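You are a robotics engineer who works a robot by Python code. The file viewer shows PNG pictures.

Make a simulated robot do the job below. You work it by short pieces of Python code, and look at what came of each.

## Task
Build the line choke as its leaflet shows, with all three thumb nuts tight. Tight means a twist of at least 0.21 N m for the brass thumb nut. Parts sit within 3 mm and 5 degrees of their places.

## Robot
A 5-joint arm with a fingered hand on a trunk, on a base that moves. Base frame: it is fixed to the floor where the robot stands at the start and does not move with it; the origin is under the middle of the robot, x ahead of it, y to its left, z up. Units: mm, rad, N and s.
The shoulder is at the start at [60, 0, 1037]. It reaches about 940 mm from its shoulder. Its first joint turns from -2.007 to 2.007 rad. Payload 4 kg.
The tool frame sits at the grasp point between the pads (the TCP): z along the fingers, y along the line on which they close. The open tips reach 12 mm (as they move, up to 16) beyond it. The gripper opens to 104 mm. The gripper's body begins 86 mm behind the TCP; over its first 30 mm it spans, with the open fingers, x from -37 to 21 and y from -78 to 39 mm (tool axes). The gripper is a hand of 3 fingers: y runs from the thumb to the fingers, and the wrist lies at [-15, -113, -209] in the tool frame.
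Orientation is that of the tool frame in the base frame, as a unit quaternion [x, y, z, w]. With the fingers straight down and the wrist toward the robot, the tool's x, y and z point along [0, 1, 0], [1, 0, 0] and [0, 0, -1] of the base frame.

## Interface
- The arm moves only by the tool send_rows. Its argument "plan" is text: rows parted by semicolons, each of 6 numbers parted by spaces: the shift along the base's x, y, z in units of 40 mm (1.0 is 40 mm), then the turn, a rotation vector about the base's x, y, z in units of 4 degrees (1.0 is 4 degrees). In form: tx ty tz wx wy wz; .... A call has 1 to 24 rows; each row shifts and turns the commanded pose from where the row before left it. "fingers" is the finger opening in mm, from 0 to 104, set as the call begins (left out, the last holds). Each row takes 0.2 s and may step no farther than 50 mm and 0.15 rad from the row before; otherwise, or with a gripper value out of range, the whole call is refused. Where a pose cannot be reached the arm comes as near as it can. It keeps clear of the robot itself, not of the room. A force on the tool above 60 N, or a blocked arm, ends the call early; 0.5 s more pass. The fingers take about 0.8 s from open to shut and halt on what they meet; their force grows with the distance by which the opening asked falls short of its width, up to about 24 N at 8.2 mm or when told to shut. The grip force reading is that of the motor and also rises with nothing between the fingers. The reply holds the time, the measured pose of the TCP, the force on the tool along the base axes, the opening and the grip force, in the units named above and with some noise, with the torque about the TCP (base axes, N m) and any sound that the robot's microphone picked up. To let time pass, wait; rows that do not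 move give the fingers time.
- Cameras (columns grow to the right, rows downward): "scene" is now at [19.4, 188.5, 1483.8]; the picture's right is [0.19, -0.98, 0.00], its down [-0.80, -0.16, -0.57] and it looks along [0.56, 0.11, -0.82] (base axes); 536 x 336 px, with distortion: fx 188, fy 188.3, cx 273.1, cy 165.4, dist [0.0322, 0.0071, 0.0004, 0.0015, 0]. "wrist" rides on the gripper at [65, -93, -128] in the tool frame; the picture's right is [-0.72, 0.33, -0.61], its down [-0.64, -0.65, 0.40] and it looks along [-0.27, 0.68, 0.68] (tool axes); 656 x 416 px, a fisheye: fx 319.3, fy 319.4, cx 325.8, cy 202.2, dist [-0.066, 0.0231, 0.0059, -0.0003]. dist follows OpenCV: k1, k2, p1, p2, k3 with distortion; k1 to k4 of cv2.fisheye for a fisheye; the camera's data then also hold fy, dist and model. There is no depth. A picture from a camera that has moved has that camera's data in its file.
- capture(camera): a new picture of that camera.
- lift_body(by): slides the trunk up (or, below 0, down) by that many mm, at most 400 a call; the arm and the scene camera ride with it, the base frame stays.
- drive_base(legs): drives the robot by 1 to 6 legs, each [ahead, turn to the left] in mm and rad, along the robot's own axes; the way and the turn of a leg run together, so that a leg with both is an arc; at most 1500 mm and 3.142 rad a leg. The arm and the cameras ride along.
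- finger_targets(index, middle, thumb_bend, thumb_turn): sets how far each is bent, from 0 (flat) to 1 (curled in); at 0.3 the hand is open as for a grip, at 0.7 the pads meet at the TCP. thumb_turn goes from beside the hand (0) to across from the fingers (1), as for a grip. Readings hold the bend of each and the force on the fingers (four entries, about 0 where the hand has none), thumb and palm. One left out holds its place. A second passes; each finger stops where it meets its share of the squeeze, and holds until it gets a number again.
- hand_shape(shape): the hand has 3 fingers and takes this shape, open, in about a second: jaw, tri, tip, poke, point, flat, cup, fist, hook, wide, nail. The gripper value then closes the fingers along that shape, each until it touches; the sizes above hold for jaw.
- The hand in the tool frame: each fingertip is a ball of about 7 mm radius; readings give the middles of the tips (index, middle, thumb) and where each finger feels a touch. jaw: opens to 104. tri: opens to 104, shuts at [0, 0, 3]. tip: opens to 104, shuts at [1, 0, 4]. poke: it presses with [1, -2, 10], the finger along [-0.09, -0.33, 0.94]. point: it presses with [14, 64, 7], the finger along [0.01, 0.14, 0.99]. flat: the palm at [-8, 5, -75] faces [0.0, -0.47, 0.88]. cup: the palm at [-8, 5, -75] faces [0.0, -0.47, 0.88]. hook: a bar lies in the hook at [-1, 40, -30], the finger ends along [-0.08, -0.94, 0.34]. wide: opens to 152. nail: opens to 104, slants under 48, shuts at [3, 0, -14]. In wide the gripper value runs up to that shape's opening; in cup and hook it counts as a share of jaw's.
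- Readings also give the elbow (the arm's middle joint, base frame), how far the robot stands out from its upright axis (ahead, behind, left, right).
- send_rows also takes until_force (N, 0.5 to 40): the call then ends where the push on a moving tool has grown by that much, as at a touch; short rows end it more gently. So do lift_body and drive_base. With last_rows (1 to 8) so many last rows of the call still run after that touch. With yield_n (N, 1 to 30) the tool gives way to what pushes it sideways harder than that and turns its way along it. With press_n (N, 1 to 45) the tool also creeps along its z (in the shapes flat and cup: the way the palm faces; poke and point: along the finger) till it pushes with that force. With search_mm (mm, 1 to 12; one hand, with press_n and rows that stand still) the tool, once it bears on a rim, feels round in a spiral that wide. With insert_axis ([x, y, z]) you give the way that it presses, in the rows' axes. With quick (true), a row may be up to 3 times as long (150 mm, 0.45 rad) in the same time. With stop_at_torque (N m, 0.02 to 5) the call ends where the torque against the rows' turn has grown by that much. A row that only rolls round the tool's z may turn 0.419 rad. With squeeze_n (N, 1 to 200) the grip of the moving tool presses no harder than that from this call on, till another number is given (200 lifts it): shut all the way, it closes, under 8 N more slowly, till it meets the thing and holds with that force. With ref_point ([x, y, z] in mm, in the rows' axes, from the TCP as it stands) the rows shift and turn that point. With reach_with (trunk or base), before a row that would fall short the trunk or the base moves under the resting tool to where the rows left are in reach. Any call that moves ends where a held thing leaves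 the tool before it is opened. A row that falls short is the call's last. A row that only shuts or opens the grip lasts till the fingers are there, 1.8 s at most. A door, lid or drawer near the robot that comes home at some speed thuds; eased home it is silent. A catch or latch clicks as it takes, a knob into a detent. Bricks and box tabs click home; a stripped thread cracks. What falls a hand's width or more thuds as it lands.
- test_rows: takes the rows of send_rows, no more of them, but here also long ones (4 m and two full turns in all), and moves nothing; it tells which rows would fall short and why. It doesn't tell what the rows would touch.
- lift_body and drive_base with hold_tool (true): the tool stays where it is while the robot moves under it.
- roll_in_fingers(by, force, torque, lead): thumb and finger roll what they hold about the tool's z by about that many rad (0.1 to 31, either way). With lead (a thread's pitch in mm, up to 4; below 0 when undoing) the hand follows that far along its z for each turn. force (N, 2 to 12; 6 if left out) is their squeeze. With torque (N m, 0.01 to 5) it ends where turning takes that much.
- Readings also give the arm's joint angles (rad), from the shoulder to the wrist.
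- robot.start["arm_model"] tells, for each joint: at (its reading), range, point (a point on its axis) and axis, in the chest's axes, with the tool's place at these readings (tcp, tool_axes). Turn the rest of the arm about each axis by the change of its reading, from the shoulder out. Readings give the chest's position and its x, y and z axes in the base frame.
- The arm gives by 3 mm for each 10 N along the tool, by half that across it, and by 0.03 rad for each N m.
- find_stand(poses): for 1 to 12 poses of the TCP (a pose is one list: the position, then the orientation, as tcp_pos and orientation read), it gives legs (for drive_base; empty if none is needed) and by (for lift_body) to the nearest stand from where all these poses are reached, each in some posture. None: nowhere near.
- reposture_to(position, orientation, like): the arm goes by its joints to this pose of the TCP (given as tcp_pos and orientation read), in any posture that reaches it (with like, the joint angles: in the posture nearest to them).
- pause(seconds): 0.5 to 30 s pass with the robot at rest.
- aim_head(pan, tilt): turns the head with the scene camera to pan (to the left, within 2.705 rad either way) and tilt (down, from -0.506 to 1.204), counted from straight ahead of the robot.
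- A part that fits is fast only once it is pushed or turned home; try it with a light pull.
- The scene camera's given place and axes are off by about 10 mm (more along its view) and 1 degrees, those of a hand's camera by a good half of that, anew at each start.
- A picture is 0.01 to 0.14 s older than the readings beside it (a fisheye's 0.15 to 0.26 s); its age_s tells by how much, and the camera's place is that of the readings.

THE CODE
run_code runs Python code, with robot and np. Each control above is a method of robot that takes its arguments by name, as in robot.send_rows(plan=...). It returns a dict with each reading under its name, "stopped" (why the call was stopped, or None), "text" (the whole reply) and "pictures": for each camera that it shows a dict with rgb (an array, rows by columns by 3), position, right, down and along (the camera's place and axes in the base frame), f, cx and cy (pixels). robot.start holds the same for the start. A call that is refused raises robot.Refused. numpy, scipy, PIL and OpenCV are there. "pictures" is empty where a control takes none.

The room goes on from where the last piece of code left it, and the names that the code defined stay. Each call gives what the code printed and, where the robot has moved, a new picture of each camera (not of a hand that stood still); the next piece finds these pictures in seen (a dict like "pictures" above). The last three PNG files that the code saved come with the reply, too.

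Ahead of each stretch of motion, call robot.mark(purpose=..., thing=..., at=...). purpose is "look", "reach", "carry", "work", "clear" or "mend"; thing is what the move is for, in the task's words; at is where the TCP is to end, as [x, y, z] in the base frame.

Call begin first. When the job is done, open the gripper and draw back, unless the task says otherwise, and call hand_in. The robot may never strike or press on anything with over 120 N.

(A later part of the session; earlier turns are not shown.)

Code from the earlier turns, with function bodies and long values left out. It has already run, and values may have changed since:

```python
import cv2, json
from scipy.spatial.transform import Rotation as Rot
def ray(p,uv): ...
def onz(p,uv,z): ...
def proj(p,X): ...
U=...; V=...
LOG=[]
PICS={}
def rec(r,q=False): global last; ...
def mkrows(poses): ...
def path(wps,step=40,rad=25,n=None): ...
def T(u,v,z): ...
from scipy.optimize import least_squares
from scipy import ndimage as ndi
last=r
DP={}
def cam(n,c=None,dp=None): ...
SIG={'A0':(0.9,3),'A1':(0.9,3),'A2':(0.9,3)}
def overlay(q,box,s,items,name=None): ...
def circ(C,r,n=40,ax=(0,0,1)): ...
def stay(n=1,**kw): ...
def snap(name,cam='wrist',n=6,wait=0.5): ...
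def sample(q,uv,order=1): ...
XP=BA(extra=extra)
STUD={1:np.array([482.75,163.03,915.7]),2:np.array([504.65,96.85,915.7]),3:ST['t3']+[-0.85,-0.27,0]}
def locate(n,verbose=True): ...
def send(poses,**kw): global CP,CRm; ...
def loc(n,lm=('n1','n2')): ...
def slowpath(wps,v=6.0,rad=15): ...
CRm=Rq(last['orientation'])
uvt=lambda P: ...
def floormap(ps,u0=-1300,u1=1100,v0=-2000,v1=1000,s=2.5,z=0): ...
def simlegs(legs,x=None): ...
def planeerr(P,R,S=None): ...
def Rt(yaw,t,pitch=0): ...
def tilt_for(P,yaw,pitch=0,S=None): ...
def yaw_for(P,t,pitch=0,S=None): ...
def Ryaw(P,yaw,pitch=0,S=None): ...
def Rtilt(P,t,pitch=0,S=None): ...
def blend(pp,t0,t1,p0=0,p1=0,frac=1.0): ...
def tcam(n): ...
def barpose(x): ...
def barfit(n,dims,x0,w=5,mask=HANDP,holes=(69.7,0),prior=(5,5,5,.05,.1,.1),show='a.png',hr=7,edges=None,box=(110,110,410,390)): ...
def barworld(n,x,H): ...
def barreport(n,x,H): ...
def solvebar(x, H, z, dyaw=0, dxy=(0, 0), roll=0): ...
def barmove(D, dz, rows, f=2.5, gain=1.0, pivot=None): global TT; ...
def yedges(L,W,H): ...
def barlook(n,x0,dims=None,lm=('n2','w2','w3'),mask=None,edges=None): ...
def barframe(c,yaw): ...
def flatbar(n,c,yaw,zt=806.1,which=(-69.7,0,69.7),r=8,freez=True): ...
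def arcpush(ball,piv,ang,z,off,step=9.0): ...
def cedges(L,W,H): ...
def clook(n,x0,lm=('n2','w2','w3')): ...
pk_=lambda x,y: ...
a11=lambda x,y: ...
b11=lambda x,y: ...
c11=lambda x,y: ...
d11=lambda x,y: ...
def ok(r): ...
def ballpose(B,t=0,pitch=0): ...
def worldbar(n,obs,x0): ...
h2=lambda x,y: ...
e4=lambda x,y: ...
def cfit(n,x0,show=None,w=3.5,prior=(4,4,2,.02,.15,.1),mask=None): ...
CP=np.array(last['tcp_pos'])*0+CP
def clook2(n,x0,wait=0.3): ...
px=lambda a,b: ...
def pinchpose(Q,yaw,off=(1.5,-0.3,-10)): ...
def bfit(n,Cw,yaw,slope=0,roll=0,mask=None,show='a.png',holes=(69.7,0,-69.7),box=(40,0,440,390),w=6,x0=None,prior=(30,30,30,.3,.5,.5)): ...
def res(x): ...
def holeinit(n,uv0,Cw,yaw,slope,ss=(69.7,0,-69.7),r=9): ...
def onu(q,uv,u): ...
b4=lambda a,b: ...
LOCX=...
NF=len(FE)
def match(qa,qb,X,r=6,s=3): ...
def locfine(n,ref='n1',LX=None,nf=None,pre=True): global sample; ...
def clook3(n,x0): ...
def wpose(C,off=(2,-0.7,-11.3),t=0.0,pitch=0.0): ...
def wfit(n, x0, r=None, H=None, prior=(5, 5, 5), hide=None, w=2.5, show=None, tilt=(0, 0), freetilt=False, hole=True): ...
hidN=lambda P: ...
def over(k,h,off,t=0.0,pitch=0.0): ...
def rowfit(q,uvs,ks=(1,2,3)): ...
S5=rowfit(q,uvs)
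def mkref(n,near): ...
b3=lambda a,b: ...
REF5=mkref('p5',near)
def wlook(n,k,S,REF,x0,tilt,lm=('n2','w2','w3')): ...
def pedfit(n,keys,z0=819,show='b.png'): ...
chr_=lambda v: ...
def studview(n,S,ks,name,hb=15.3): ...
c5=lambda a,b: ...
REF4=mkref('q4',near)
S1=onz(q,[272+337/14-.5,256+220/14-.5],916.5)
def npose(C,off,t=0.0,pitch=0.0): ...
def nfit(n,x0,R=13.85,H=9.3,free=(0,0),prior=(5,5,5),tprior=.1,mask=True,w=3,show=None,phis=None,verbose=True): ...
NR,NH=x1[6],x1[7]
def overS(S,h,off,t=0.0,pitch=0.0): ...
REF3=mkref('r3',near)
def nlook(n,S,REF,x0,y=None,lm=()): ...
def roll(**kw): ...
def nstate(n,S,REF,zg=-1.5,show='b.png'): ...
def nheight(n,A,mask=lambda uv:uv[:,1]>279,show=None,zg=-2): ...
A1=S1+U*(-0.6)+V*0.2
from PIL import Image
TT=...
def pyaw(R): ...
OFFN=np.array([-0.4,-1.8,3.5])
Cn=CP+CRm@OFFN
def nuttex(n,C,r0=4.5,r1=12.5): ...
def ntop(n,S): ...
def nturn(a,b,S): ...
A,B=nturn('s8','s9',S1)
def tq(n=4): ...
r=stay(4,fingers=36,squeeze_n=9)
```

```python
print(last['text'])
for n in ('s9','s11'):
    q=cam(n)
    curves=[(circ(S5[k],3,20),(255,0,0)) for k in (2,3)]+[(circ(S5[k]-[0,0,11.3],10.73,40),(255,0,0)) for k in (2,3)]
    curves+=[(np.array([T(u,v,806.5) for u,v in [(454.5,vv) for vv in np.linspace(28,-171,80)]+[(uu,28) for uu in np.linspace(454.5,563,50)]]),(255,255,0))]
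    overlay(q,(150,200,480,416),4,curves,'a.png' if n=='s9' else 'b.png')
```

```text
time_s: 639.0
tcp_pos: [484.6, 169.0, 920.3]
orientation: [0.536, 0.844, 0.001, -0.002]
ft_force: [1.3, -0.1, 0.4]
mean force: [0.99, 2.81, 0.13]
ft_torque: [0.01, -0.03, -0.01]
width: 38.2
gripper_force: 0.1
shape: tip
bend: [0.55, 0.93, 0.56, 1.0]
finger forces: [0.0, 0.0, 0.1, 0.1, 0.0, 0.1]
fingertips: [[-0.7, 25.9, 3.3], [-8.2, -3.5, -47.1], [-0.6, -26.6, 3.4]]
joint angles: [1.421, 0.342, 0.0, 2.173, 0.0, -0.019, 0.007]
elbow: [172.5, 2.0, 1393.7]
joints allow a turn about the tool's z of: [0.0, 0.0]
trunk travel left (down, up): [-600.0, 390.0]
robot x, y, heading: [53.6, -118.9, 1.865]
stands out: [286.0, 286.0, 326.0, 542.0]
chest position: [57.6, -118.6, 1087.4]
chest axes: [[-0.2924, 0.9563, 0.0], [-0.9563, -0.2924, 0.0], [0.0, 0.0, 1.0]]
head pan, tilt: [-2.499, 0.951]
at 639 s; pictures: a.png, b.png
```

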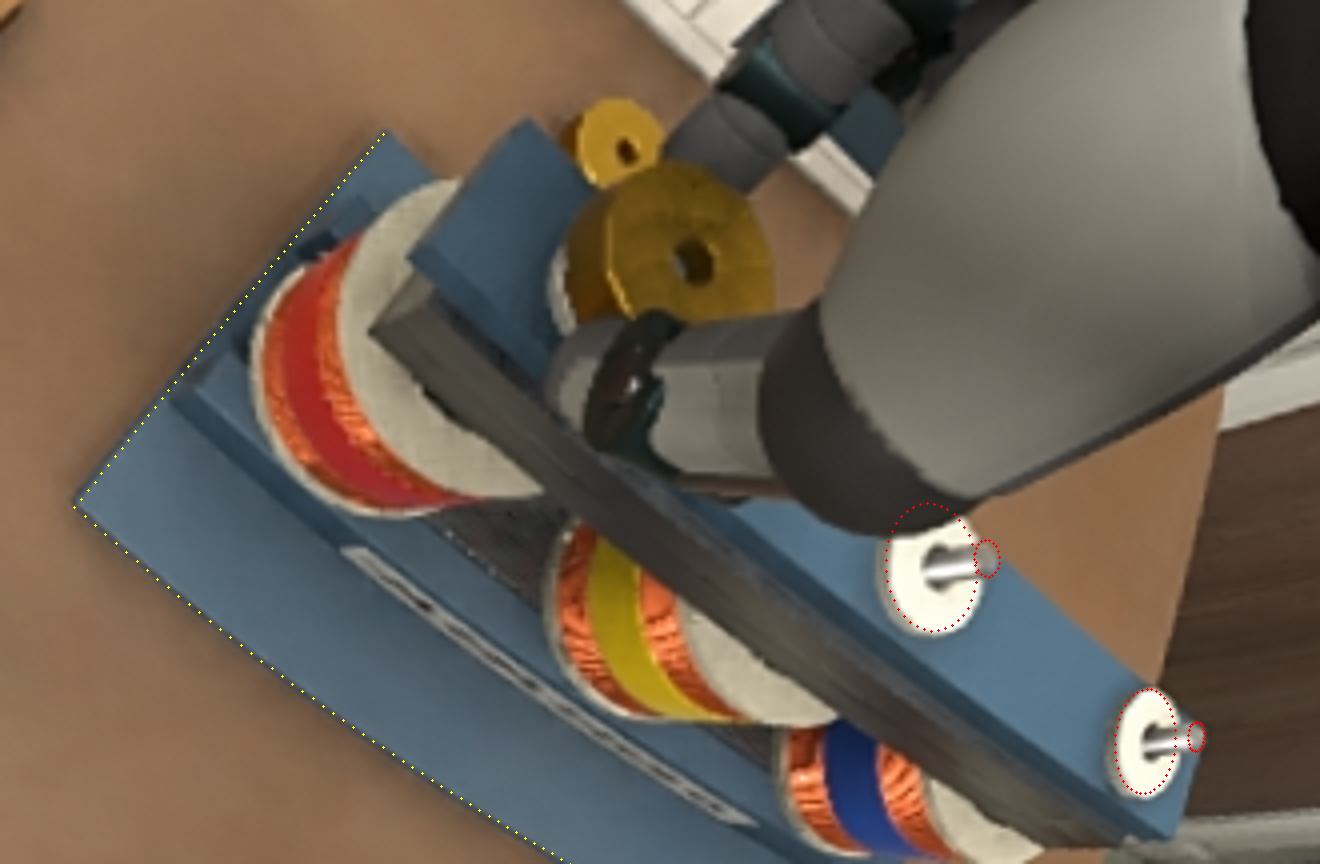

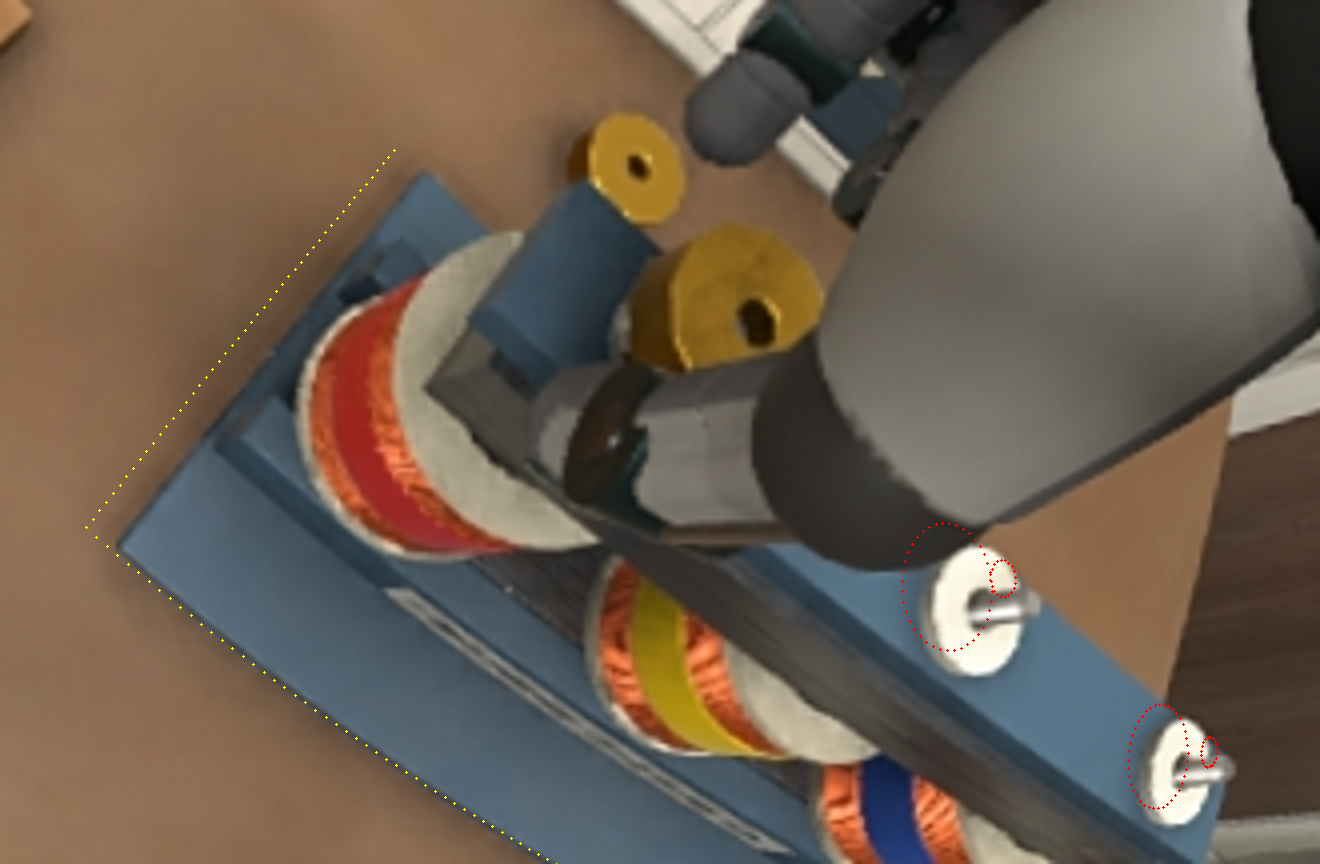

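```python
for l in LOG[-32:]:
    ft=np.array(l['fingertips']); tc=l.get('touch')
    s='%.1f %s w %.1f gf %.1f ff %s sep %.1f'%(l['time_s'],l['shape'],l['width'],l['gripper_force'],[l['finger forces'][i] for i in (0,1,4)],np.linalg.norm(ft[0]-ft[2]))
    if tc: s+=' d '+str([None if t is None else np.round(np.array(t)-f,1).tolist() for t,f in zip(tc,ft)])
    print(s,'F',l['ft_force'],'tcp',l['tcp_pos'],'chest',l['chest position'])
```

```text
511.6 nail w 31.7 gf 0.0 ff [0.1, 0.0, 0.0] sep 46.3 F [0.0, 0.7, 0.2] tcp [412.8, 327.3, 818.7] chest [55.7, -119.6, 1085.9]
512.8 nail w 31.7 gf 0.1 ff [0.0, 0.1, 0.1] sep 46.3 F [-0.8, -1.0, 0.2] tcp [412.2, 331.8, 812.0] chest [55.7, -119.5, 1085.9]
515.1 nail w 15.2 gf 7.2 ff [7.4, 0.0, 8.0] sep 29.9 d [[-0.4, -4.3, 2.0], None, [0.7, 4.7, 6.1]] F [-0.3, -2.3, 3.2] tcp [413.0, 330.7, 812.3] chest [55.5, -119.8, 1085.9]
516.6 nail w 14.4 gf 4.5 ff [5.7, 0.0, 5.0] sep 30.6 d [[0.0, -4.7, 2.9], None, [-1.0, 5.7, 6.4]] F [0.4, -0.2, -0.2] tcp [413.6, 331.5, 835.9] chest [55.7, -119.5, 1085.9]
520.5 nail w 14.3 gf 4.1 ff [6.0, 0.0, 4.8] sep 30.6 d [[-0.8, -4.6, 2.6], None, [-2.1, 5.0, 7.9]] F [0.0, -0.4, 0.1] tcp [505.2, 95.1, 933.3] chest [55.7, -119.6, 1085.9]
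522.0 nail w 14.3 gf 3.7 ff [5.9, 0.1, 4.8] sep 30.6 d [[-0.4, -5.1, 2.4], None, [-1.3, 6.0, 6.6]] F [-1.0, -0.2, -0.7] tcp [507.7, 95.0, 910.9] chest [55.8, -119.5, 1085.9]
523.5 nail w 13.2 gf 1.8 ff [4.4, 0.0, 0.0] sep 29.3 d [[0.2, -3.8, 2.4], None, None] F [0.8, 0.7, 0.8] tcp [506.3, 94.9, 905.2] chest [55.7, -119.5, 1085.9]
524.5 nail w 14.1 gf 0.1 ff [0.1, 0.0, 0.0] sep 27.2 F [0.2, 0.2, 0.3] tcp [507.0, 94.5, 899.5] chest [55.7, -119.6, 1085.9]
526.6 nail w 30.7 gf 0.1 ff [0.0, 0.0, 0.0] sep 47.0 F [-0.4, 0.0, 0.5] tcp [506.8, 95.1, 923.6] chest [55.7, -119.6, 1085.9]
528.9 nail w 30.7 gf 0.0 ff [0.0, 0.1, 0.0] sep 47.0 F [0.0, 1.0, -0.5] tcp [427.7, 281.2, 820.5] chest [55.8, -119.4, 1085.9]
529.9 nail w 30.7 gf 0.0 ff [0.1, 0.1, 0.0] sep 47.0 F [0.2, 0.6, 0.2] tcp [429.6, 284.2, 812.3] chest [55.7, -119.5, 1085.9]
532.3 nail w 15.4 gf 6.3 ff [7.8, 0.0, 8.1] sep 32.2 d [[-3.0, -5.5, 4.1], None, [-0.9, 5.7, 7.0]] F [0.2, 0.0, 2.7] tcp [429.2, 282.9, 811.8] chest [55.5, -119.7, 1085.9]
533.8 nail w 15.2 gf 6.6 ff [6.8, 0.0, 6.6] sep 32.2 d [[-3.5, -6.2, 4.6], None, [-2.4, 5.9, 7.4]] F [-0.5, 0.6, -0.1] tcp [431.4, 282.3, 836.5] chest [55.7, -119.5, 1085.9]
536.9 nail w 15.8 gf 3.2 ff [3.2, 0.1, 3.3] sep 32.1 d [[-3.2, -6.3, 5.3], None, [-0.8, 5.0, 6.9]] F [-0.2, -0.2, -0.2] tcp [486.0, 161.4, 935.8] chest [55.7, -119.5, 1085.9]
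538.2 nail w 15.8 gf 3.4 ff [3.3, 0.1, 3.4] sep 32.1 d [[-2.7, -6.1, 5.3], None, [-0.3, 5.6, 7.1]] F [-0.6, 0.1, -0.4] tcp [486.8, 159.9, 914.1] chest [55.6, -119.6, 1085.9]
539.5 nail w 15.7 gf 0.0 ff [0.1, 0.0, 0.1] sep 29.3 F [0.4, -0.1, 0.5] tcp [485.3, 160.6, 903.4] chest [55.7, -119.6, 1085.9]
541.5 nail w 30.5 gf 0.1 ff [0.0, 0.1, 0.0] sep 46.3 F [-0.2, -0.2, -0.1] tcp [483.7, 160.2, 924.7] chest [55.7, -119.6, 1085.9]
543.5 nail w 30.5 gf 0.1 ff [0.0, 0.1, 0.0] sep 46.3 F [0.4, -0.6, 0.4] tcp [416.0, 208.9, 849.5] chest [55.8, -119.5, 1085.9]
544.4 tip w 94.6 gf 0.0 ff [0.1, 0.0, 0.0] sep 114.4 F [0.9, 0.3, 0.0] tcp [416.1, 208.8, 850.0] chest [55.7, -119.6, 1085.9]
546.4 tip w 38.7 gf 0.0 ff [0.1, 0.0, 0.1] sep 53.1 F [-0.3, -0.1, -0.5] tcp [416.9, 209.3, 814.1] chest [55.7, -119.6, 1085.9]
548.1 tip w 22.1 gf 8.8 ff [7.8, 0.0, 8.0] sep 37.3 d [[-0.5, -3.9, 0.6], None, [-0.1, 4.7, 0.8]] F [0.1, -1.2, -0.8] tcp [415.2, 209.9, 813.8] chest [55.6, -119.6, 1085.9]
549.4 tip w 21.7 gf 7.8 ff [7.8, 0.0, 7.7] sep 37.3 d [[-0.4, -4.4, 0.8], None, [0.1, 6.3, 0.8]] F [0.4, 0.4, -1.1] tcp [417.0, 210.9, 843.4] chest [55.9, -119.4, 1085.9]
552.5 tip w 21.7 gf 9.2 ff [7.8, 0.0, 7.8] sep 37.3 d [[-0.2, -3.7, 0.2], None, [-0.3, 5.8, 1.6]] F [-0.2, -0.6, -0.8] tcp [483.7, 163.1, 933.1] chest [55.8, -119.5, 1085.9]
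553.2 tip w 21.7 gf 8.7 ff [7.8, 0.1, 7.8] sep 37.3 d [[0.5, -3.8, 0.9], None, [-0.4, 6.7, 0.8]] F [-0.3, -0.1, 0.3] tcp [485.2, 164.0, 931.1] chest [55.7, -119.6, 1085.9]
555.7 tip w 19.8 gf 3.3 ff [3.3, 0.1, 3.7] sep 37.3 d [[-0.2, -4.8, 1.3], None, [0.0, 5.2, 1.1]] F [-0.4, 0.2, 0.1] tcp [485.9, 162.4, 924.6] chest [55.6, -119.5, 1085.9]
556.1 tip w 20.4 gf 2.6 ff [3.0, 0.0, 3.9] sep 36.8 d [[0.2, -4.7, 0.2], None, [0.6, 5.4, 0.9]] F [-1.7, 0.4, 2.4] tcp [486.4, 162.0, 924.5] chest [55.3, -119.5, 1086.0]
576.6 tip w 26.9 gf 0.1 ff [0.0, 0.0, 0.1] sep 45.7 F [0.3, 0.0, -0.2] tcp [486.0, 163.3, 921.0] chest [55.7, -119.6, 1085.9]
577.2 tip w 29.5 gf 0.1 ff [0.0, 0.0, 0.0] sep 47.1 F [-0.3, 0.4, -0.4] tcp [484.1, 163.9, 923.3] chest [55.6, -119.6, 1085.9]
624.6 tip w 20.4 gf 9.3 ff [8.3, 0.0, 9.1] sep 37.0 d [[-0.8, -4.8, -0.6], None, [-0.2, 5.4, 0.6]] F [-1.4, -0.4, 0.7] tcp [483.1, 164.1, 921.6] chest [55.6, -119.7, 1085.9]
635.3 tip w 19.1 gf 8.9 ff [9.9, 0.0, 8.9] sep 37.7 d [[0.0, -4.2, 0.6], None, [0.3, 6.4, 0.2]] F [0.9, 0.7, -0.7] tcp [483.4, 164.4, 921.8] chest [55.7, -119.5, 1085.9]
636.4 tip w 15.6 gf 19.8 ff [17.7, 0.1, 8.2] sep 19.1 d [[-2.7, -2.1, -0.4], None, [-5.6, 2.1, -0.7]] F [-3.8, 21.7, 0.5] tcp [480.6, 171.9, 919.7] chest [56.0, -116.3, 1087.8]
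639.0 tip w 38.2 gf 0.1 ff [0.0, 0.0, 0.0] sep 52.5 F [1.3, -0.1, 0.4] tcp [484.6, 169.0, 920.3] chest [57.6, -118.6, 1087.4]
at 639 s; pictures: none, as the robot has not moved
```

```python
seenk=set()
for l in LOG:
    if l.get('shape') in ('jaw','tri'):
        k=(l['shape'],round(l['width']/3),round(l['gripper_force']/6))
        if k in seenk or l['width']>48: continue
        seenk.add(k); print('%.0f'%l['time_s'],l['shape'],l['width'],l['gripper_force'],[l['finger forces'][i] for i in (0,1,4)],l['fingertips'],l.get('touch'))
print(sorted(set(l.get('shape') for l in LOG if l.get('shape'))))
```

```text
13 jaw 25.9 8.3 [4.3, 2.3, 5.6] [[5.5, 16.5, 2.7], [-11.0, 20.2, 4.7], [-0.3, -19.3, 2.3]] [[3.3, 12.1, 2.3], [-9.2, 14.2, 2.5], [-1.9, -13.9, 2.2]]
15 jaw 2.9 0.0 [0.1, 0.0, 0.0] [[6.0, 9.5, 4.3], [-11.2, 11.7, 3.7], [0.1, -9.8, 3.2]] None
16 jaw 0.0 12.0 [0.0, 0.1, 0.0] [[5.7, 5.1, 3.8], [-10.8, 3.4, 2.4], [-0.9, -1.7, 2.5]] None
25 tri 24.5 10.6 [3.4, 3.3, 7.1] [[9.1, 18.1, 2.3], [-9.3, 18.9, 2.5], [0.5, -19.3, 3.5]] [[5.6, 14.2, 3.2], [-7.0, 14.5, 3.6], [-1.0, -12.8, 2.5]]
36 tri 46.0 0.0 [0.1, 0.1, 0.1] [[8.2, 30.2, 4.1], [-8.7, 30.2, 2.9], [0.0, -30.7, 3.4]] None
43 tri 22.4 14.2 [6.0, 6.5, 11.8] [[10.1, 17.7, 4.1], [-8.4, 17.7, 2.3], [1.1, -19.0, 3.3]] [[6.8, 14.1, 4.6], [-6.4, 14.1, 2.8], [1.1, -13.0, 2.9]]
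64 tri 42.8 0.0 [0.0, 0.0, 0.1] [[9.5, 27.7, 4.5], [-8.9, 29.4, 4.8], [0.4, -30.0, 3.0]] None
70 tri 23.5 5.6 [1.8, 3.1, 4.7] [[8.3, 18.7, 3.9], [-9.4, 18.1, 3.9], [-0.2, -20.0, 2.8]] [[6.7, 13.5, 4.3], [-6.7, 13.3, 3.9], [-1.0, -15.1, 2.7]]
73 tri 22.3 5.5 [2.4, 3.8, 5.8] [[8.9, 17.3, 3.5], [-9.4, 18.1, 3.9], [-0.1, -20.8, 3.5]] [[7.4, 12.1, 3.6], [-7.3, 13.5, 4.3], [-0.8, -15.0, 3.0]]
76 tri 2.1 7.8 [1.9, 3.1, 5.6] [[7.4, 3.2, 3.5], [-8.9, 3.9, 2.0], [1.2, -7.2, 0.8]] [[6.1, 12.6, -29.8], [-3.3, 2.2, 2.6], [-0.6, -1.3, 0.7]]
78 tri 36.1 0.1 [0.1, 0.0, 0.0] [[8.6, 26.3, 4.2], [-9.4, 25.6, 4.5], [1.0, -27.2, 3.0]] None
84 tri 9.0 0.1 [0.0, 0.1, 0.0] [[9.7, 11.5, 3.3], [-7.7, 14.1, 4.5], [-0.2, -11.7, 3.5]] None
168 tri 32.1 0.1 [0.0, 0.1, 0.1] [[8.6, 24.1, 4.0], [-9.0, 24.6, 4.5], [-0.5, -25.2, 3.2]] None
174 tri 7.1 0.0 [0.0, 0.0, 0.1] [[7.9, 10.9, 4.7], [-9.1, 8.7, 4.2], [-0.1, -11.8, 3.0]] None
175 tri 0.0 4.9 [0.0, 0.0, 0.0] [[8.7, 4.4, 3.7], [-9.0, 3.1, 3.8], [0.2, -5.4, 2.5]] None
285 tri 43.4 17.8 [7.5, 8.6, 15.9] [[9.0, 28.7, 3.8], [-9.2, 28.2, 3.8], [0.1, -30.2, 2.5]] [[8.1, 23.9, 4.3], [-7.5, 23.5, 4.0], [1.5, -25.6, 2.7]]
336 tri 47.4 0.1 [0.1, 0.0, 0.0] [[9.5, 31.2, 4.1], [-9.0, 29.6, 2.5], [0.2, -30.3, 3.2]] None
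339 tri 27.2 24.6 [10.3, 10.7, 20.5] [[7.7, 21.0, 4.8], [-9.1, 21.5, 2.8], [-0.2, -19.5, 3.2]] [[8.0, 16.8, 4.3], [-8.1, 16.1, 2.9], [0.0, -16.4, 2.4]]
340 tri 25.5 24.0 [9.9, 9.8, 20.0] [[7.7, 21.0, 4.8], [-8.8, 19.9, 2.8], [0.9, -21.1, 3.2]] [[8.4, 15.6, 4.7], [-9.0, 16.1, 3.9], [0.9, -15.9, 2.4]]
361 tri 14.9 24.0 [0.0, 0.0, 3.3] [[8.0, 13.3, 4.2], [-10.5, 5.1, -1.6], [5.1, 1.3, -2.9]] [None, None, [-2.4, -6.3, -9.1]]
417 tri 31.1 0.0 [0.1, 2.0, 3.6] [[8.3, 21.7, 4.1], [-8.9, 20.9, 3.0], [-0.5, -23.1, 2.3]] [None, [-8.9, 29.2, 6.0], [4.6, -25.7, 11.8]]
422 tri 0.0 9.7 [0.0, 0.0, 0.0] [[9.3, 2.1, 3.5], [-9.0, 1.7, 2.9], [0.0, -4.1, 1.8]] None
448 tri 38.4 0.1 [0.0, 0.0, 0.0] [[8.0, 26.5, 4.6], [-9.1, 26.5, 4.3], [-0.1, -26.0, 2.9]] None
455 tri 17.8 14.5 [4.5, 3.6, 11.0] [[9.4, 13.4, 4.0], [-8.7, 13.4, 3.0], [0.5, -16.2, 2.2]] [[8.9, 12.6, 4.3], [-9.9, 11.4, 2.6], [1.3, -13.6, 2.1]]
456 tri 15.8 13.5 [0.0, 0.1, 0.4] [[8.5, 5.9, 1.5], [-8.9, 7.7, 0.1], [1.4, -5.8, -1.5]] [None, None, [0.7, -2.4, 4.0]]
478 tri 23.3 0.8 [0.9, 0.9, 1.2] [[8.9, 19.0, 3.9], [-9.1, 18.0, 4.1], [-0.1, -20.3, 3.3]] [[8.8, 12.3, 3.9], [-7.9, 11.7, 3.9], [-0.2, -14.1, 3.2]]
485 tri 17.5 0.0 [0.0, 0.0, 0.1] [[8.8, 16.2, 4.0], [-9.5, 17.1, 4.2], [-0.5, -18.6, 3.1]] None
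['jaw', 'nail', 'point', 'poke', 'tip', 'tri']
at 639 s; pictures: none, as the robot has not moved
```

```python
print([uvt(x) for x in REF3['LX'][:REF3['nf']]])
DP['s11']=np.zeros(6); 
PIV=T(509.4,-71,0)
def moved(X,m):
    Rm=Rot.from_rotvec([0,0,m[2]*1e-3]).as_matrix(); return (np.asarray(X)-PIV)@Rm.T+PIV+m[0]*np.r_[U[:2],0]+m[1]*np.r_[V[:2],0]
def backcam(q,m):
    Rm=Rot.from_rotvec([0,0,m[2]*1e-3]).as_matrix(); p=dict(q)
    p['position']=Rm.T@(q['position']-PIV-m[0]*np.r_[U[:2],0]-m[1]*np.r_[V[:2],0])+PIV
    for k in ('right','down','along'): p[k]=Rm.T@q[k]
    return p
locate('s11'); print(uvt(cam('s11')['P']))
```

```text
[array([522.7,  22.9, 902. ]), array([496.8,  25.4, 902. ]), array([455.6,  27.9, 807. ]), array([562.6,  27.6, 807. ]), array([598.8, -16.1, 815.4]), array([ 507.5, -140.3,  912. ]), array([520.1, 101.5, 810. ]), array([419.5, 101.3, 810. ]), array([494.8, 129.9, 819. ]), array([443.8, 130.2, 819. ]), array([479.2,  -6.2, 874. ])]
s11 71 dp [-0.054 -0.309 -0.196 -0.019  0.268 -0.342] rms 0.08040154340029139
[512.7   3.6 920.1]
at 639 s; pictures: none, as the robot has not moved
```

```python
def blurq(q): q=dict(q); q['rgb']=cv2.GaussianBlur(q['rgb'].astype(np.float32),(0,0),0.8); return q
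def pmatch(qa,qb,X,N=np.array([0,0,1.]),r=6,s=4):
    ua=proj(qa,X); g=np.arange(-r,r+1.); G=np.stack(np.meshgrid(g,g),-1).reshape(-1,2)
    D=np.array([ray(qa,p) for p in ua+G]); W=qa['position']+D*(((X-qa['position'])@N)/(D@N))[:,None]
    A=sample(qa,ua+G,1); A=A-A.mean(0); A/=np.linalg.norm(A); ub=proj(qb,W)
    def f(d):
        B=sample(qb,ub+d,1); B=B-B.mean(0); return (B/np.linalg.norm(B)-A).ravel()
    d=min(([i,j] for i in range(-s,s+1) for j in range(-s,s+1)),key=lambda d:(f(np.array(d,float))**2).sum())
    o=least_squares(f,np.array(d)+.01,jac='3-point',max_nfev=12); return proj(qb,X)+o.x,1-o.cost
qa=blurq(cam('s9'))
CH=[T(522.7,22.9,902),T(496.8,25.4,902),T(455.6,27.9,807),T(562.6,27.6,807),T(508.7,-140.7,906),T(502,-73,906),onz(qa,np.array([150+355/4,200+555/4]),825),onz(qa,np.array([150+750/4,200+820/4]),825),onz(qa,np.array([150+175/4,200+400/4]),825),onz(qa,np.array([150+372/4,200+330/4]),896),onz(qa,np.array([150+1170/4,200+835/4]),896)]
def chokefit(n,m0,ref='s9',pts=CH,mref=np.zeros(3)):
    qa=backcam(blurq(cam(ref)),mref); qb=blurq(cam(n)); m=np.array(m0,float)
    for it in range(2):
        M=[pmatch(qa,backcam(qb,m),X) for X in pts]; uv=np.array([a[0] for a in M]); sc=np.array([a[1] for a in M]); g=sc>.93
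        s=least_squares(lambda m:(proj(backcam(qb,m),np.array(pts))-uv)[g].ravel(),m,loss='soft_l1',f_scale=.3); m=s.x
    print(n,'choke moved',m.round(2),'scores',sc.round(2),'res',np.round(s.fun.reshape(-1,2),1).tolist()); return m
MV=chokefit('s11',[0,-8,0])
S6={k:moved(S5[k],MV) for k in (1,2,3)}; print([uvt(S6[k]) for k in S6])
A1o=A1.copy(); A1=moved(A1o,MV); print(uvt(A1))
C=nheight('s11',A1,mask=lambda uv:(uv[:,1]>284)|(uv[:,0]>350),show='b.png')
```

```text
s11 choke moved [ 0.07 -7.29 -6.92] scores [0.69 0.99 0.99 0.98 0.97 0.99 0.99 0.93 0.95 0.99 0.58] res [[0.1, -0.2], [-0.5, -0.5], [-0.3, -0.0], [-0.3, -0.0], [-0.3, -0.1], [-0.1, -0.2], [0.3, 0.2], [0.2, 0.5], [0.9, 0.9]]
[array([510.7,  -8.6, 916.8]), array([509.5, -78.3, 916.8]), array([ 508.2, -148. ,  916.8])]
[509.8  -8.2 916.5]
s11 on axis z 922.54 side -0.50 free fit [510.6  -9.4 921.1] phase 7.3 tool [-11.8  -4.6  -2.5]
at 639 s; pictures: b.png
```

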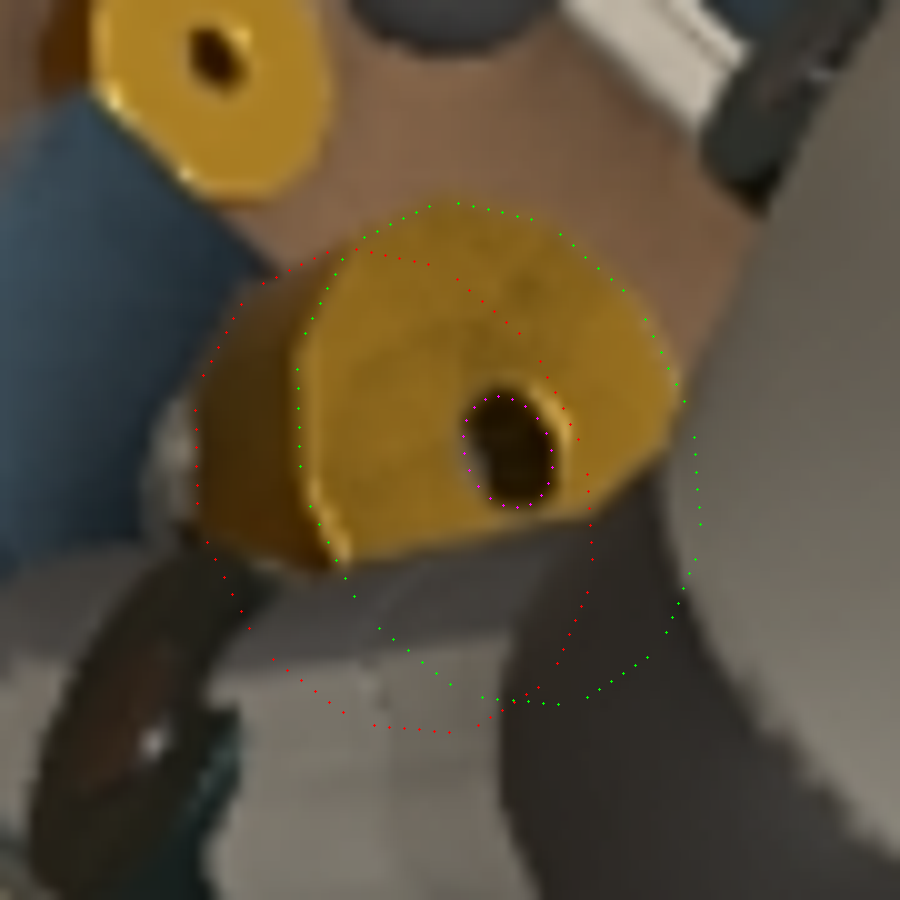

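```python
Cn1=XP['n1'].copy(); print(uvt(Cn1))
def obst():
    cv=[(circ(np.r_[A1[:2],922.3],13.9,60),(255,0,0)),(circ(np.r_[A1[:2],913.3],13.9,60),(255,0,0)),(circ(S6[2],3,20),(0,255,0)),(circ(S6[2]-[0,0,11],10.7,30),(0,255,0)),(circ(S6[3],3,20),(0,255,0))]
    for u,z in ((497,902),(523,902),(527,896)):
        cv.append((np.array([moved(T(u,v,z),MV) for v in np.linspace(24,-165,190)]),(0,200,255)))
    for k in (1,2): cv.append((circ(np.r_[S6[k][:2],873],25,80),(255,255,0)))
    return cv
qt=tcam('s11')
for pit,fn in ((0,'a.png'),(-3,'b.png')):
    P,R=npose(Cn1,(0.3,-0.8,-1.5),0,np.radians(pit)); print(pit,uvt(P),'z axis',uvt(R[:,2]*100),'nut1 in tool',(R.T@(np.r_[A1[:2],922.3]-P)).round(1),'stud2',(R.T@(S6[2]-P)).round(1))
    cv=[((X-P)@R,c) for X,c in obst()]
    overlay(qt,(200,100,656,416),3,cv,fn)
    print(robot.test_rows(plan=mkrows([(P,R)]))['text'])
```

```text
[598.9 -17.4 815.2]
0 [599.7 -17.6 813.7] z axis [   0.    0. -100.] nut1 in tool [  15.3  -89.1 -108.6] stud2 [ -54.6  -94.  -103.1]
every row is in reach
fingertips at the last pose, as now bent (base frame): [[597.0, 186.0, 808.0], [573.0, 166.0, 861.0], [549.0, 166.0, 810.0]]
-3 [599.8 -17.6 813.8] z axis [  5.2   0.3 -99.9] nut1 in tool [  15.3  -83.4 -113. ] stud2 [ -54.6  -88.6 -107.8]
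every row is in reach
fingertips at the last pose, as now bent (base frame): [[597.0, 186.0, 810.0], [570.0, 165.0, 860.0], [549.0, 166.0, 808.0]]
at 639 s; pictures: scene, wrist, a.png, b.png
```

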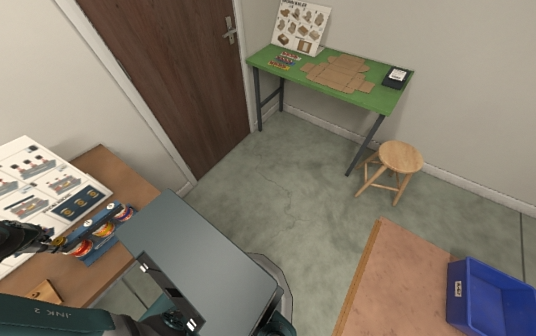

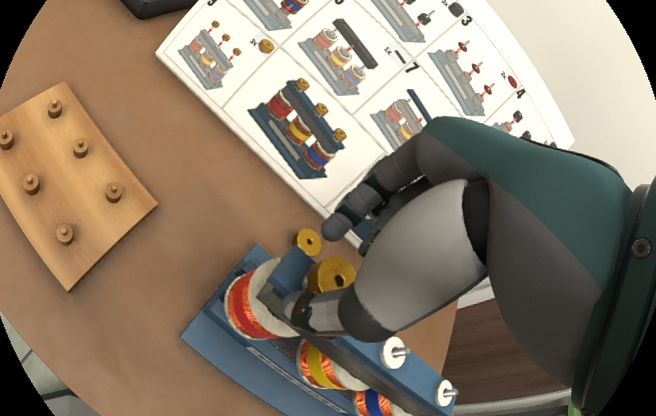

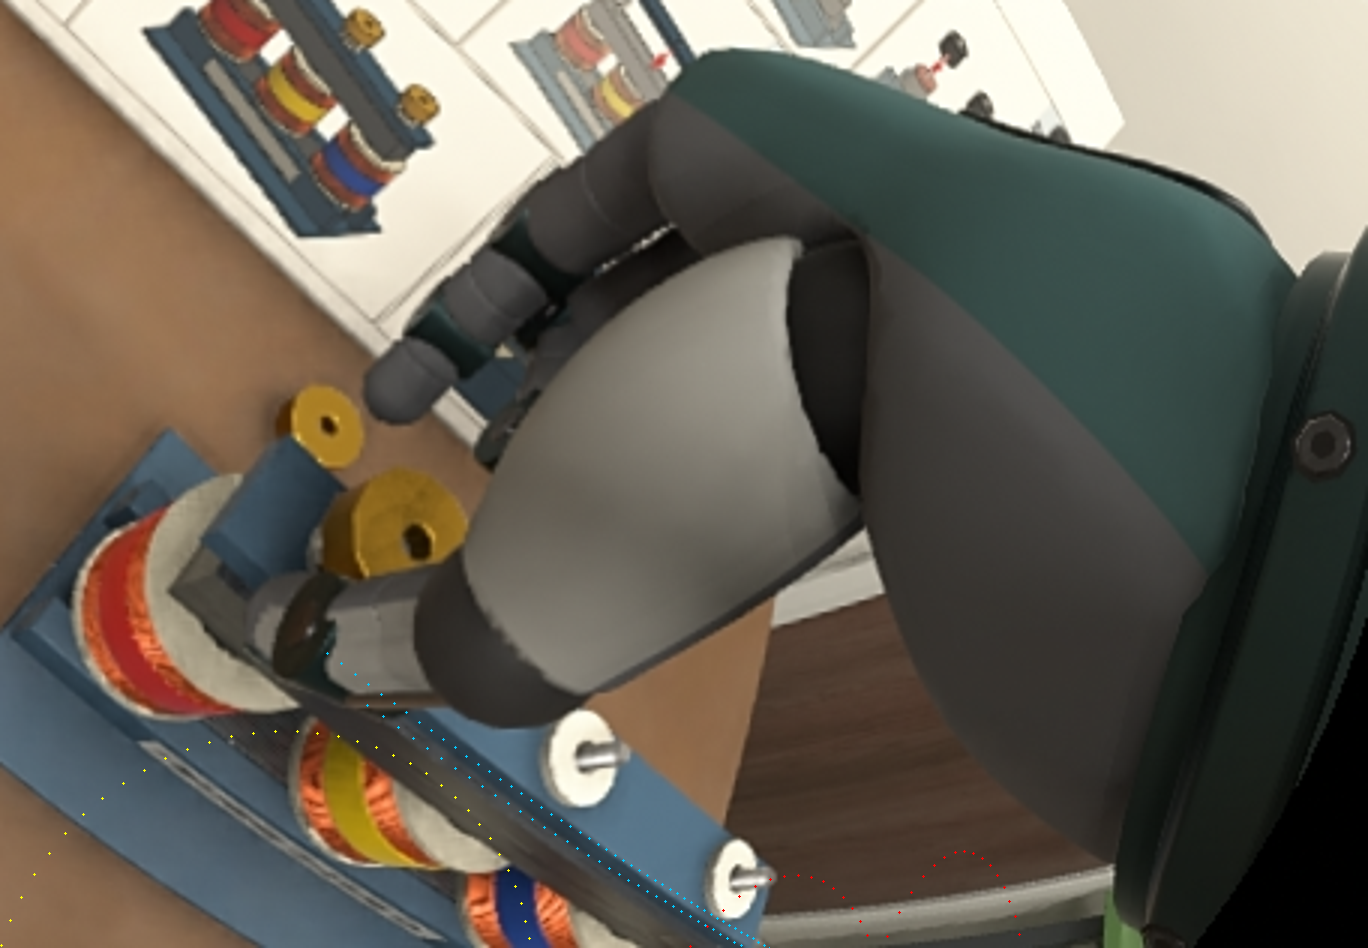

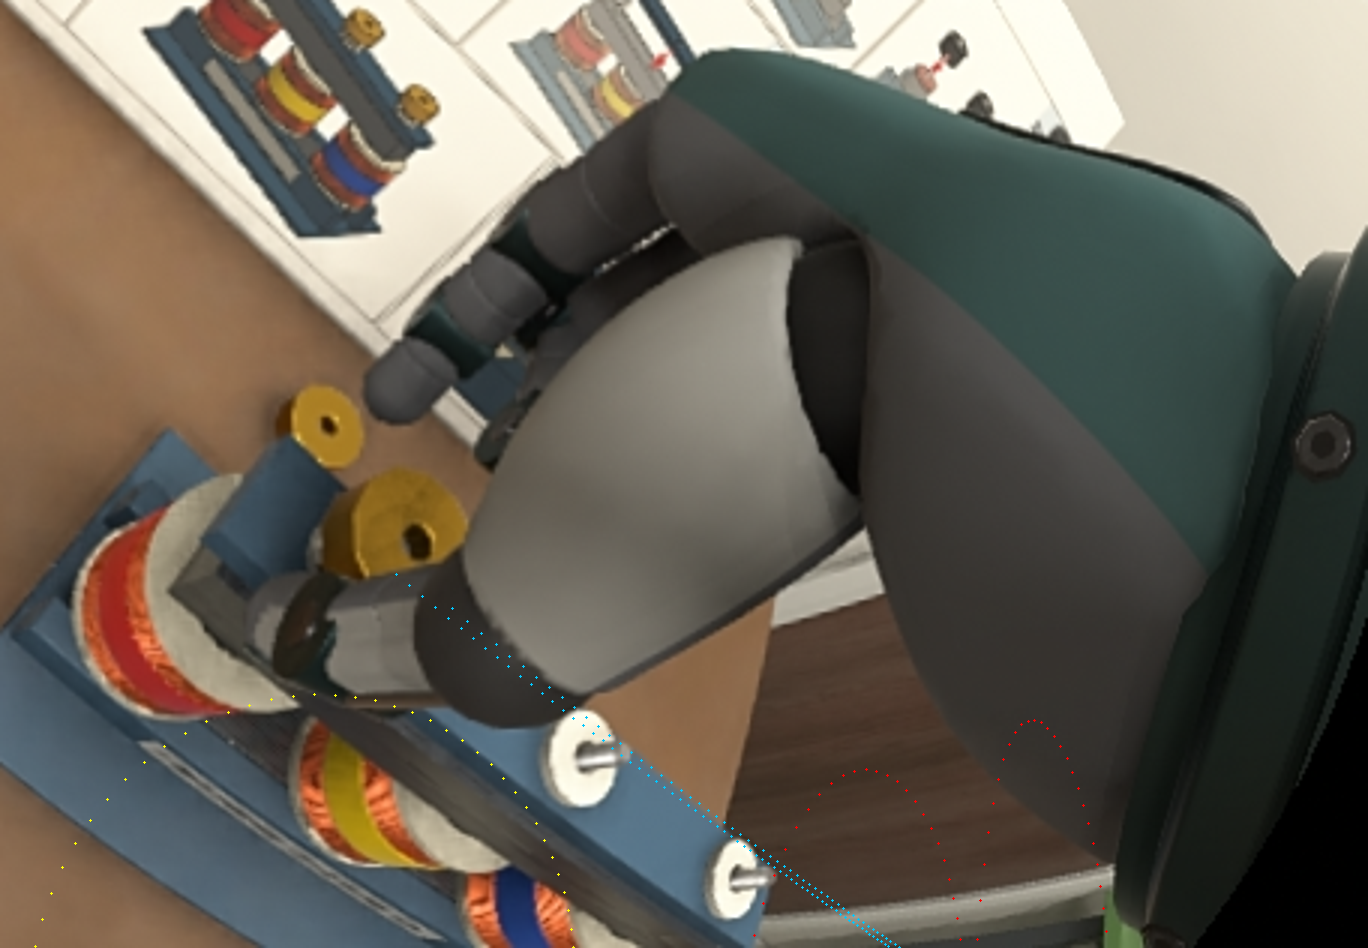

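```python
P,R=npose(Cn1,(0.3,-0.8,-1.5))
robot.mark(purpose='reach',thing='brass thumb nut',at=P.tolist())
pp=path([np.r_[CP[:2],943],np.r_[P[:2],943],np.r_[P[:2],842]],step=22,rad=16)
pp+= [pp[-1]]
print(len(pp),[uvt(p).tolist() for p in pp])
ok(send(blend(pp,0,0),fingers=38))
SIG['t1']=(1.5,4.0); q=loc('t1',('n1',)); q=cam('t1'); print('P',uvt(q['P']),'P-CP',uvt(q['P']-CP))
x,N=nfit('t1',q['R'].T@(Cn1-q['P']),NR,NH,prior=(3,3,3),tprior=.002,show='b.png',mask=False)
print(uvt(q['P']+q['R']@x[:3]), 'on plane',uvt(onz(q,proj(tcam('t1'),x[:3]),815.3)))
```

```text
12 [[510.6, 0.0, 932.4], [525.9, -3.0, 943.0], [546.7, -7.1, 943.0], [567.6, -11.3, 943.0], [588.4, -15.4, 942.6], [599.7, -17.6, 927.1], [599.7, -17.6, 905.8], [599.7, -17.6, 884.5], [599.7, -17.6, 863.3], [599.7, -17.6, 849.1], [599.7, -17.6, 842.0], [599.7, -17.6, 842.0]]
t 641.9 stop None tcp [572.7, 176.2, 840.6] z [-0.004 -0.002 -1.   ] F [0.4, 0.3, -0.5] T [0.01, -0.04, 0.01] w 38.5 gf 0.0 [0.0, 0.0, 0.0, 0.1, 0.0, 0.1]
    ["joints allow a turn about the tool's z of: [0.0, 0.0]"]
t1 43 dp [-0.424  0.454  0.591  1.183 -0.789 -0.917] rms 0.22074284992592913
P [598.4 -17.  841.4] P-CP [-1.3  0.6 -0.6]
t1 nut [-0.26  2.89 26.51] phase 24.6 tilt [ 0. -0.] R,H [13.87  8.92] res 0.14 108
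[601.2 -17.1 814.9] on plane [601.  -17.  815.3]
at 642 s; pictures: scene, wrist, b.png
```

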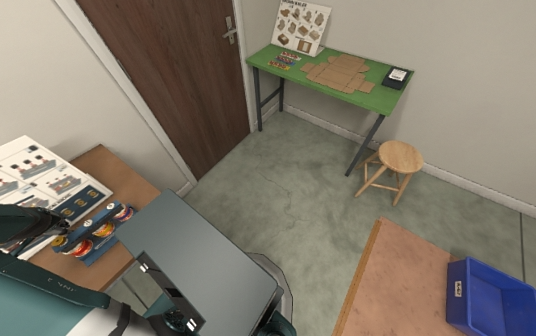

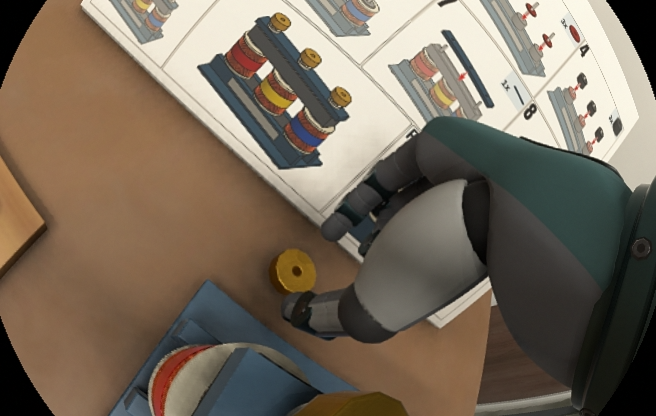

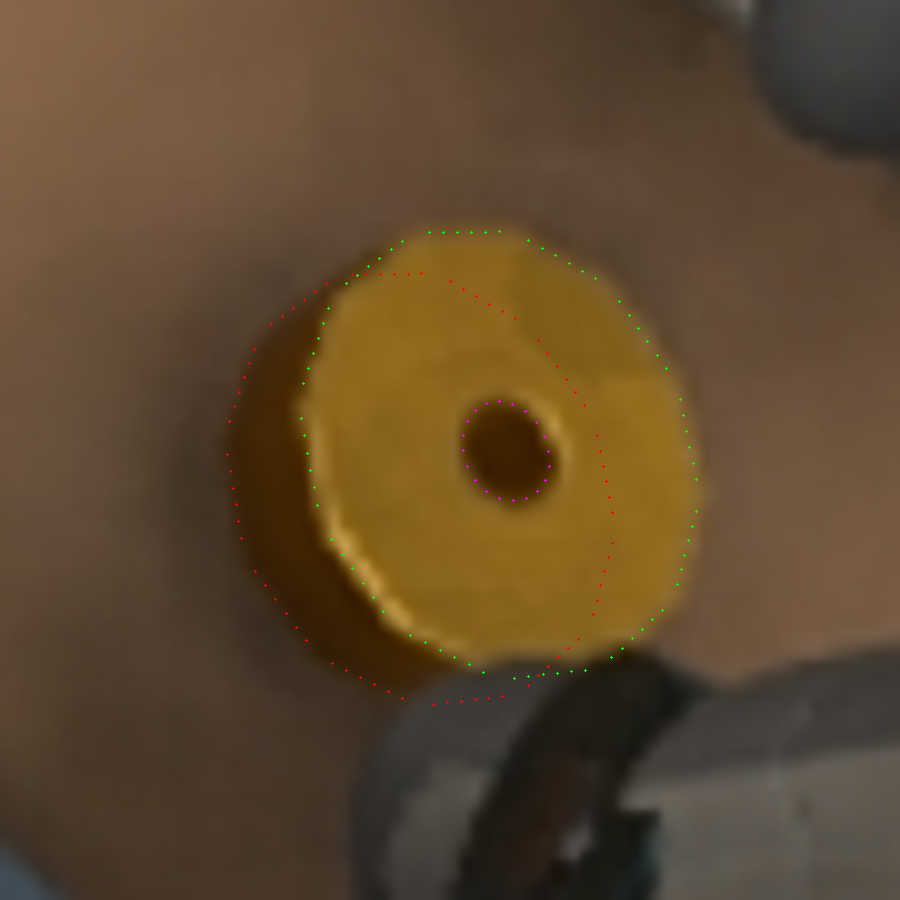

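```python
d=q['R']@(x[:3]-np.array([0.3,-1.2,-1.5])); P=CP+d+[0,0,0.4]; print(uvt(P))
pp=slowpath([P+[0,0,14],P],v=5,rad=6); pp+=[pp[-1]]
r=ok(send(blend(pp,0,0),until_force=4))
snap('t2'); DP['t2']=np.zeros(6)
x,N=nfit('t2',np.array([0.3,-1.2,-1.5]),NR,NH,prior=(3,3,3),tprior=.002,show='b.png',mask=lambda uv:uv[:,1]>286,w=4)
```

```text
[603.7 -18.  814.4]
t 643.8 stop None tcp [578.3, 176.7, 814.4] z [-0.005 -0.004 -1.   ] F [0.8, -0.8, 0.6] T [-0.02, -0.02, 0.02] w 38.5 gf 0.1 [0.1, 0.1, 0.0, 0.1, 0.0, 0.1]
    ["joints allow a turn about the tool's z of: [0.0, 0.0]"]
t2 nut [ 0.54 -2.47 -1.  ] phase 25.2 tilt [-0.  0.] R,H [13.87  8.92] res 0.17 81
at 644 s; pictures: scene, wrist, b.png
```

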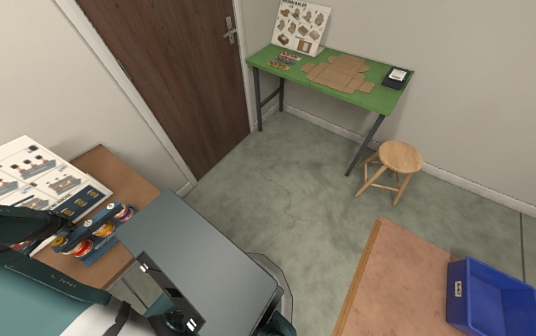

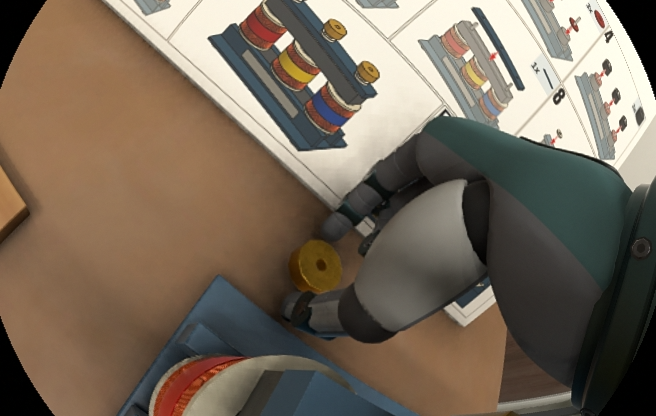

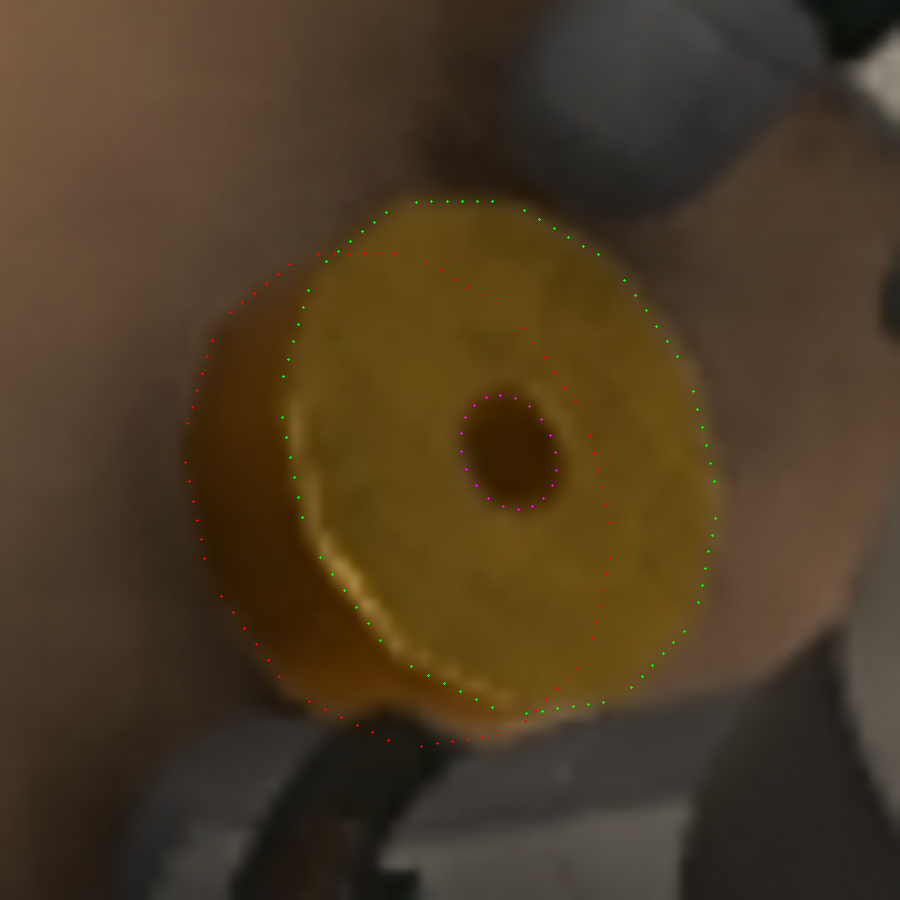

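```python
ok(stay(6,fingers=19,squeeze_n=9))
robot.mark(purpose='carry',thing='brass thumb nut',at=(S6[2]+[0,0,14]).tolist())
pp=slowpath([CP+[0,0,32]],v=8); ok(send(blend(pp,0,0)))
snap('t3'); DP['t3']=np.zeros(6)
x,N=nfit('t3',np.array([0.4,-1.8,-1.2]),NR,NH,prior=(3,.5,3),show='b.png',w=4)
for nm,REF in (('REF4',REF4),('REF5',REF5)): print(nm,REF['ref'],[uvt(a).tolist() for a in REF['LX'][:REF['nf']]],uvt(cam(REF['ref'])['P']))
print('n1',[uvt(a).tolist() for a in LOCX[:NF]],uvt(cam('n1')['P']),uvt(STUD[2]) if isinstance(STUD,dict) else STUD)
```

```text
t 646.1 stop None tcp [577.3, 177.1, 813.6] z [-0.007 -0.003 -1.   ] F [0.8, 0.5, 0.1] T [0.01, 0.01, 0.0] w 21.9 gf 8.8 [6.0, 0.0, 0.1, 0.1, 6.0, 0.0]
    ['mean force: [-0.02, 0.02, 0.17]', 'touch: [[0.3, 10.8, 4.5], -, [0.8, -16.1, 2.6]]', "joints allow a turn about the tool's z of: [0.0, 0.0]"]
t 648.0 stop None tcp [577.1, 176.9, 845.1] z [-0.004 -0.002 -1.   ] F [0.2, -0.4, 0.0] T [0.01, -0.02, -0.03] w 23.1 gf 9.0 [8.6, 0.1, 0.0, 0.0, 8.6, 0.1]
    ['touch: [[0.0, 11.0, 4.2], -, [0.7, -16.6, 2.7]]', "joints allow a turn about the tool's z of: [0.0, 0.0]"]
t3 nut [ 0.92 -2.22 -0.22] phase 22.9 tilt [ 2.9 -0.1] R,H [13.87  8.92] res 0.19 67
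REF4 q4 [[509.9, -1.3, 916.8], [509.9, -1.3, 901.8], [522.4, 23.5, 902.0], [600.9, -17.1, 815.4], [492.6, -20.8, 874.0], [491.2, -39.7, 874.0], [480.9, -16.5, 822.0], [494.7, 22.4, 902.0], [455.9, 27.8, 807.0], [454.6, -170.2, 807.0], [486.5, -168.9, 826.0]] [508.8 -70.9 933.6]
REF5 p5 [[510.1, -1.3, 916.8], [509.4, -71.0, 916.8], [510.1, -1.3, 902.8], [509.4, -71.0, 902.8], [521.8, 23.0, 903.0], [496.1, 22.9, 903.0], [456.2, 28.1, 807.0], [454.9, -169.8, 807.0], [491.6, -166.5, 826.0], [485.0, 26.3, 826.0], [601.1, -17.1, 815.4], [491.3, -92.5, 874.0], [492.4, -51.2, 874.0], [492.3, -106.2, 874.0], [492.1, -32.3, 874.0]] [ 509.3 -142.3  933.8]
n1 [[493.1, 16.5, 895.2], [493.5, 16.8, 874.9], [500.8, -176.7, 874.9], [454.5, 26.9, 807.5], [482.6, 25.5, 826.0], [483.0, 25.7, 807.5], [480.1, -16.6, 822.0], [481.4, -123.8, 822.0], [484.5, -168.2, 826.0], [491.8, -21.8, 874.0], [492.1, -4.9, 874.0], [490.5, -90.9, 874.0], [491.5, -39.4, 874.0], [492.8, -74.1, 874.0], [506.4, -0.0, 895.2], [506.8, -69.9, 895.2], [506.6, -140.0, 895.2], [483.8, -82.4, 870.0], [479.8, -138.0, 870.0]] [508.4 -70.1 928.5] [508.8 -71.6 917. ]
at 648 s; pictures: scene, wrist, b.png
```

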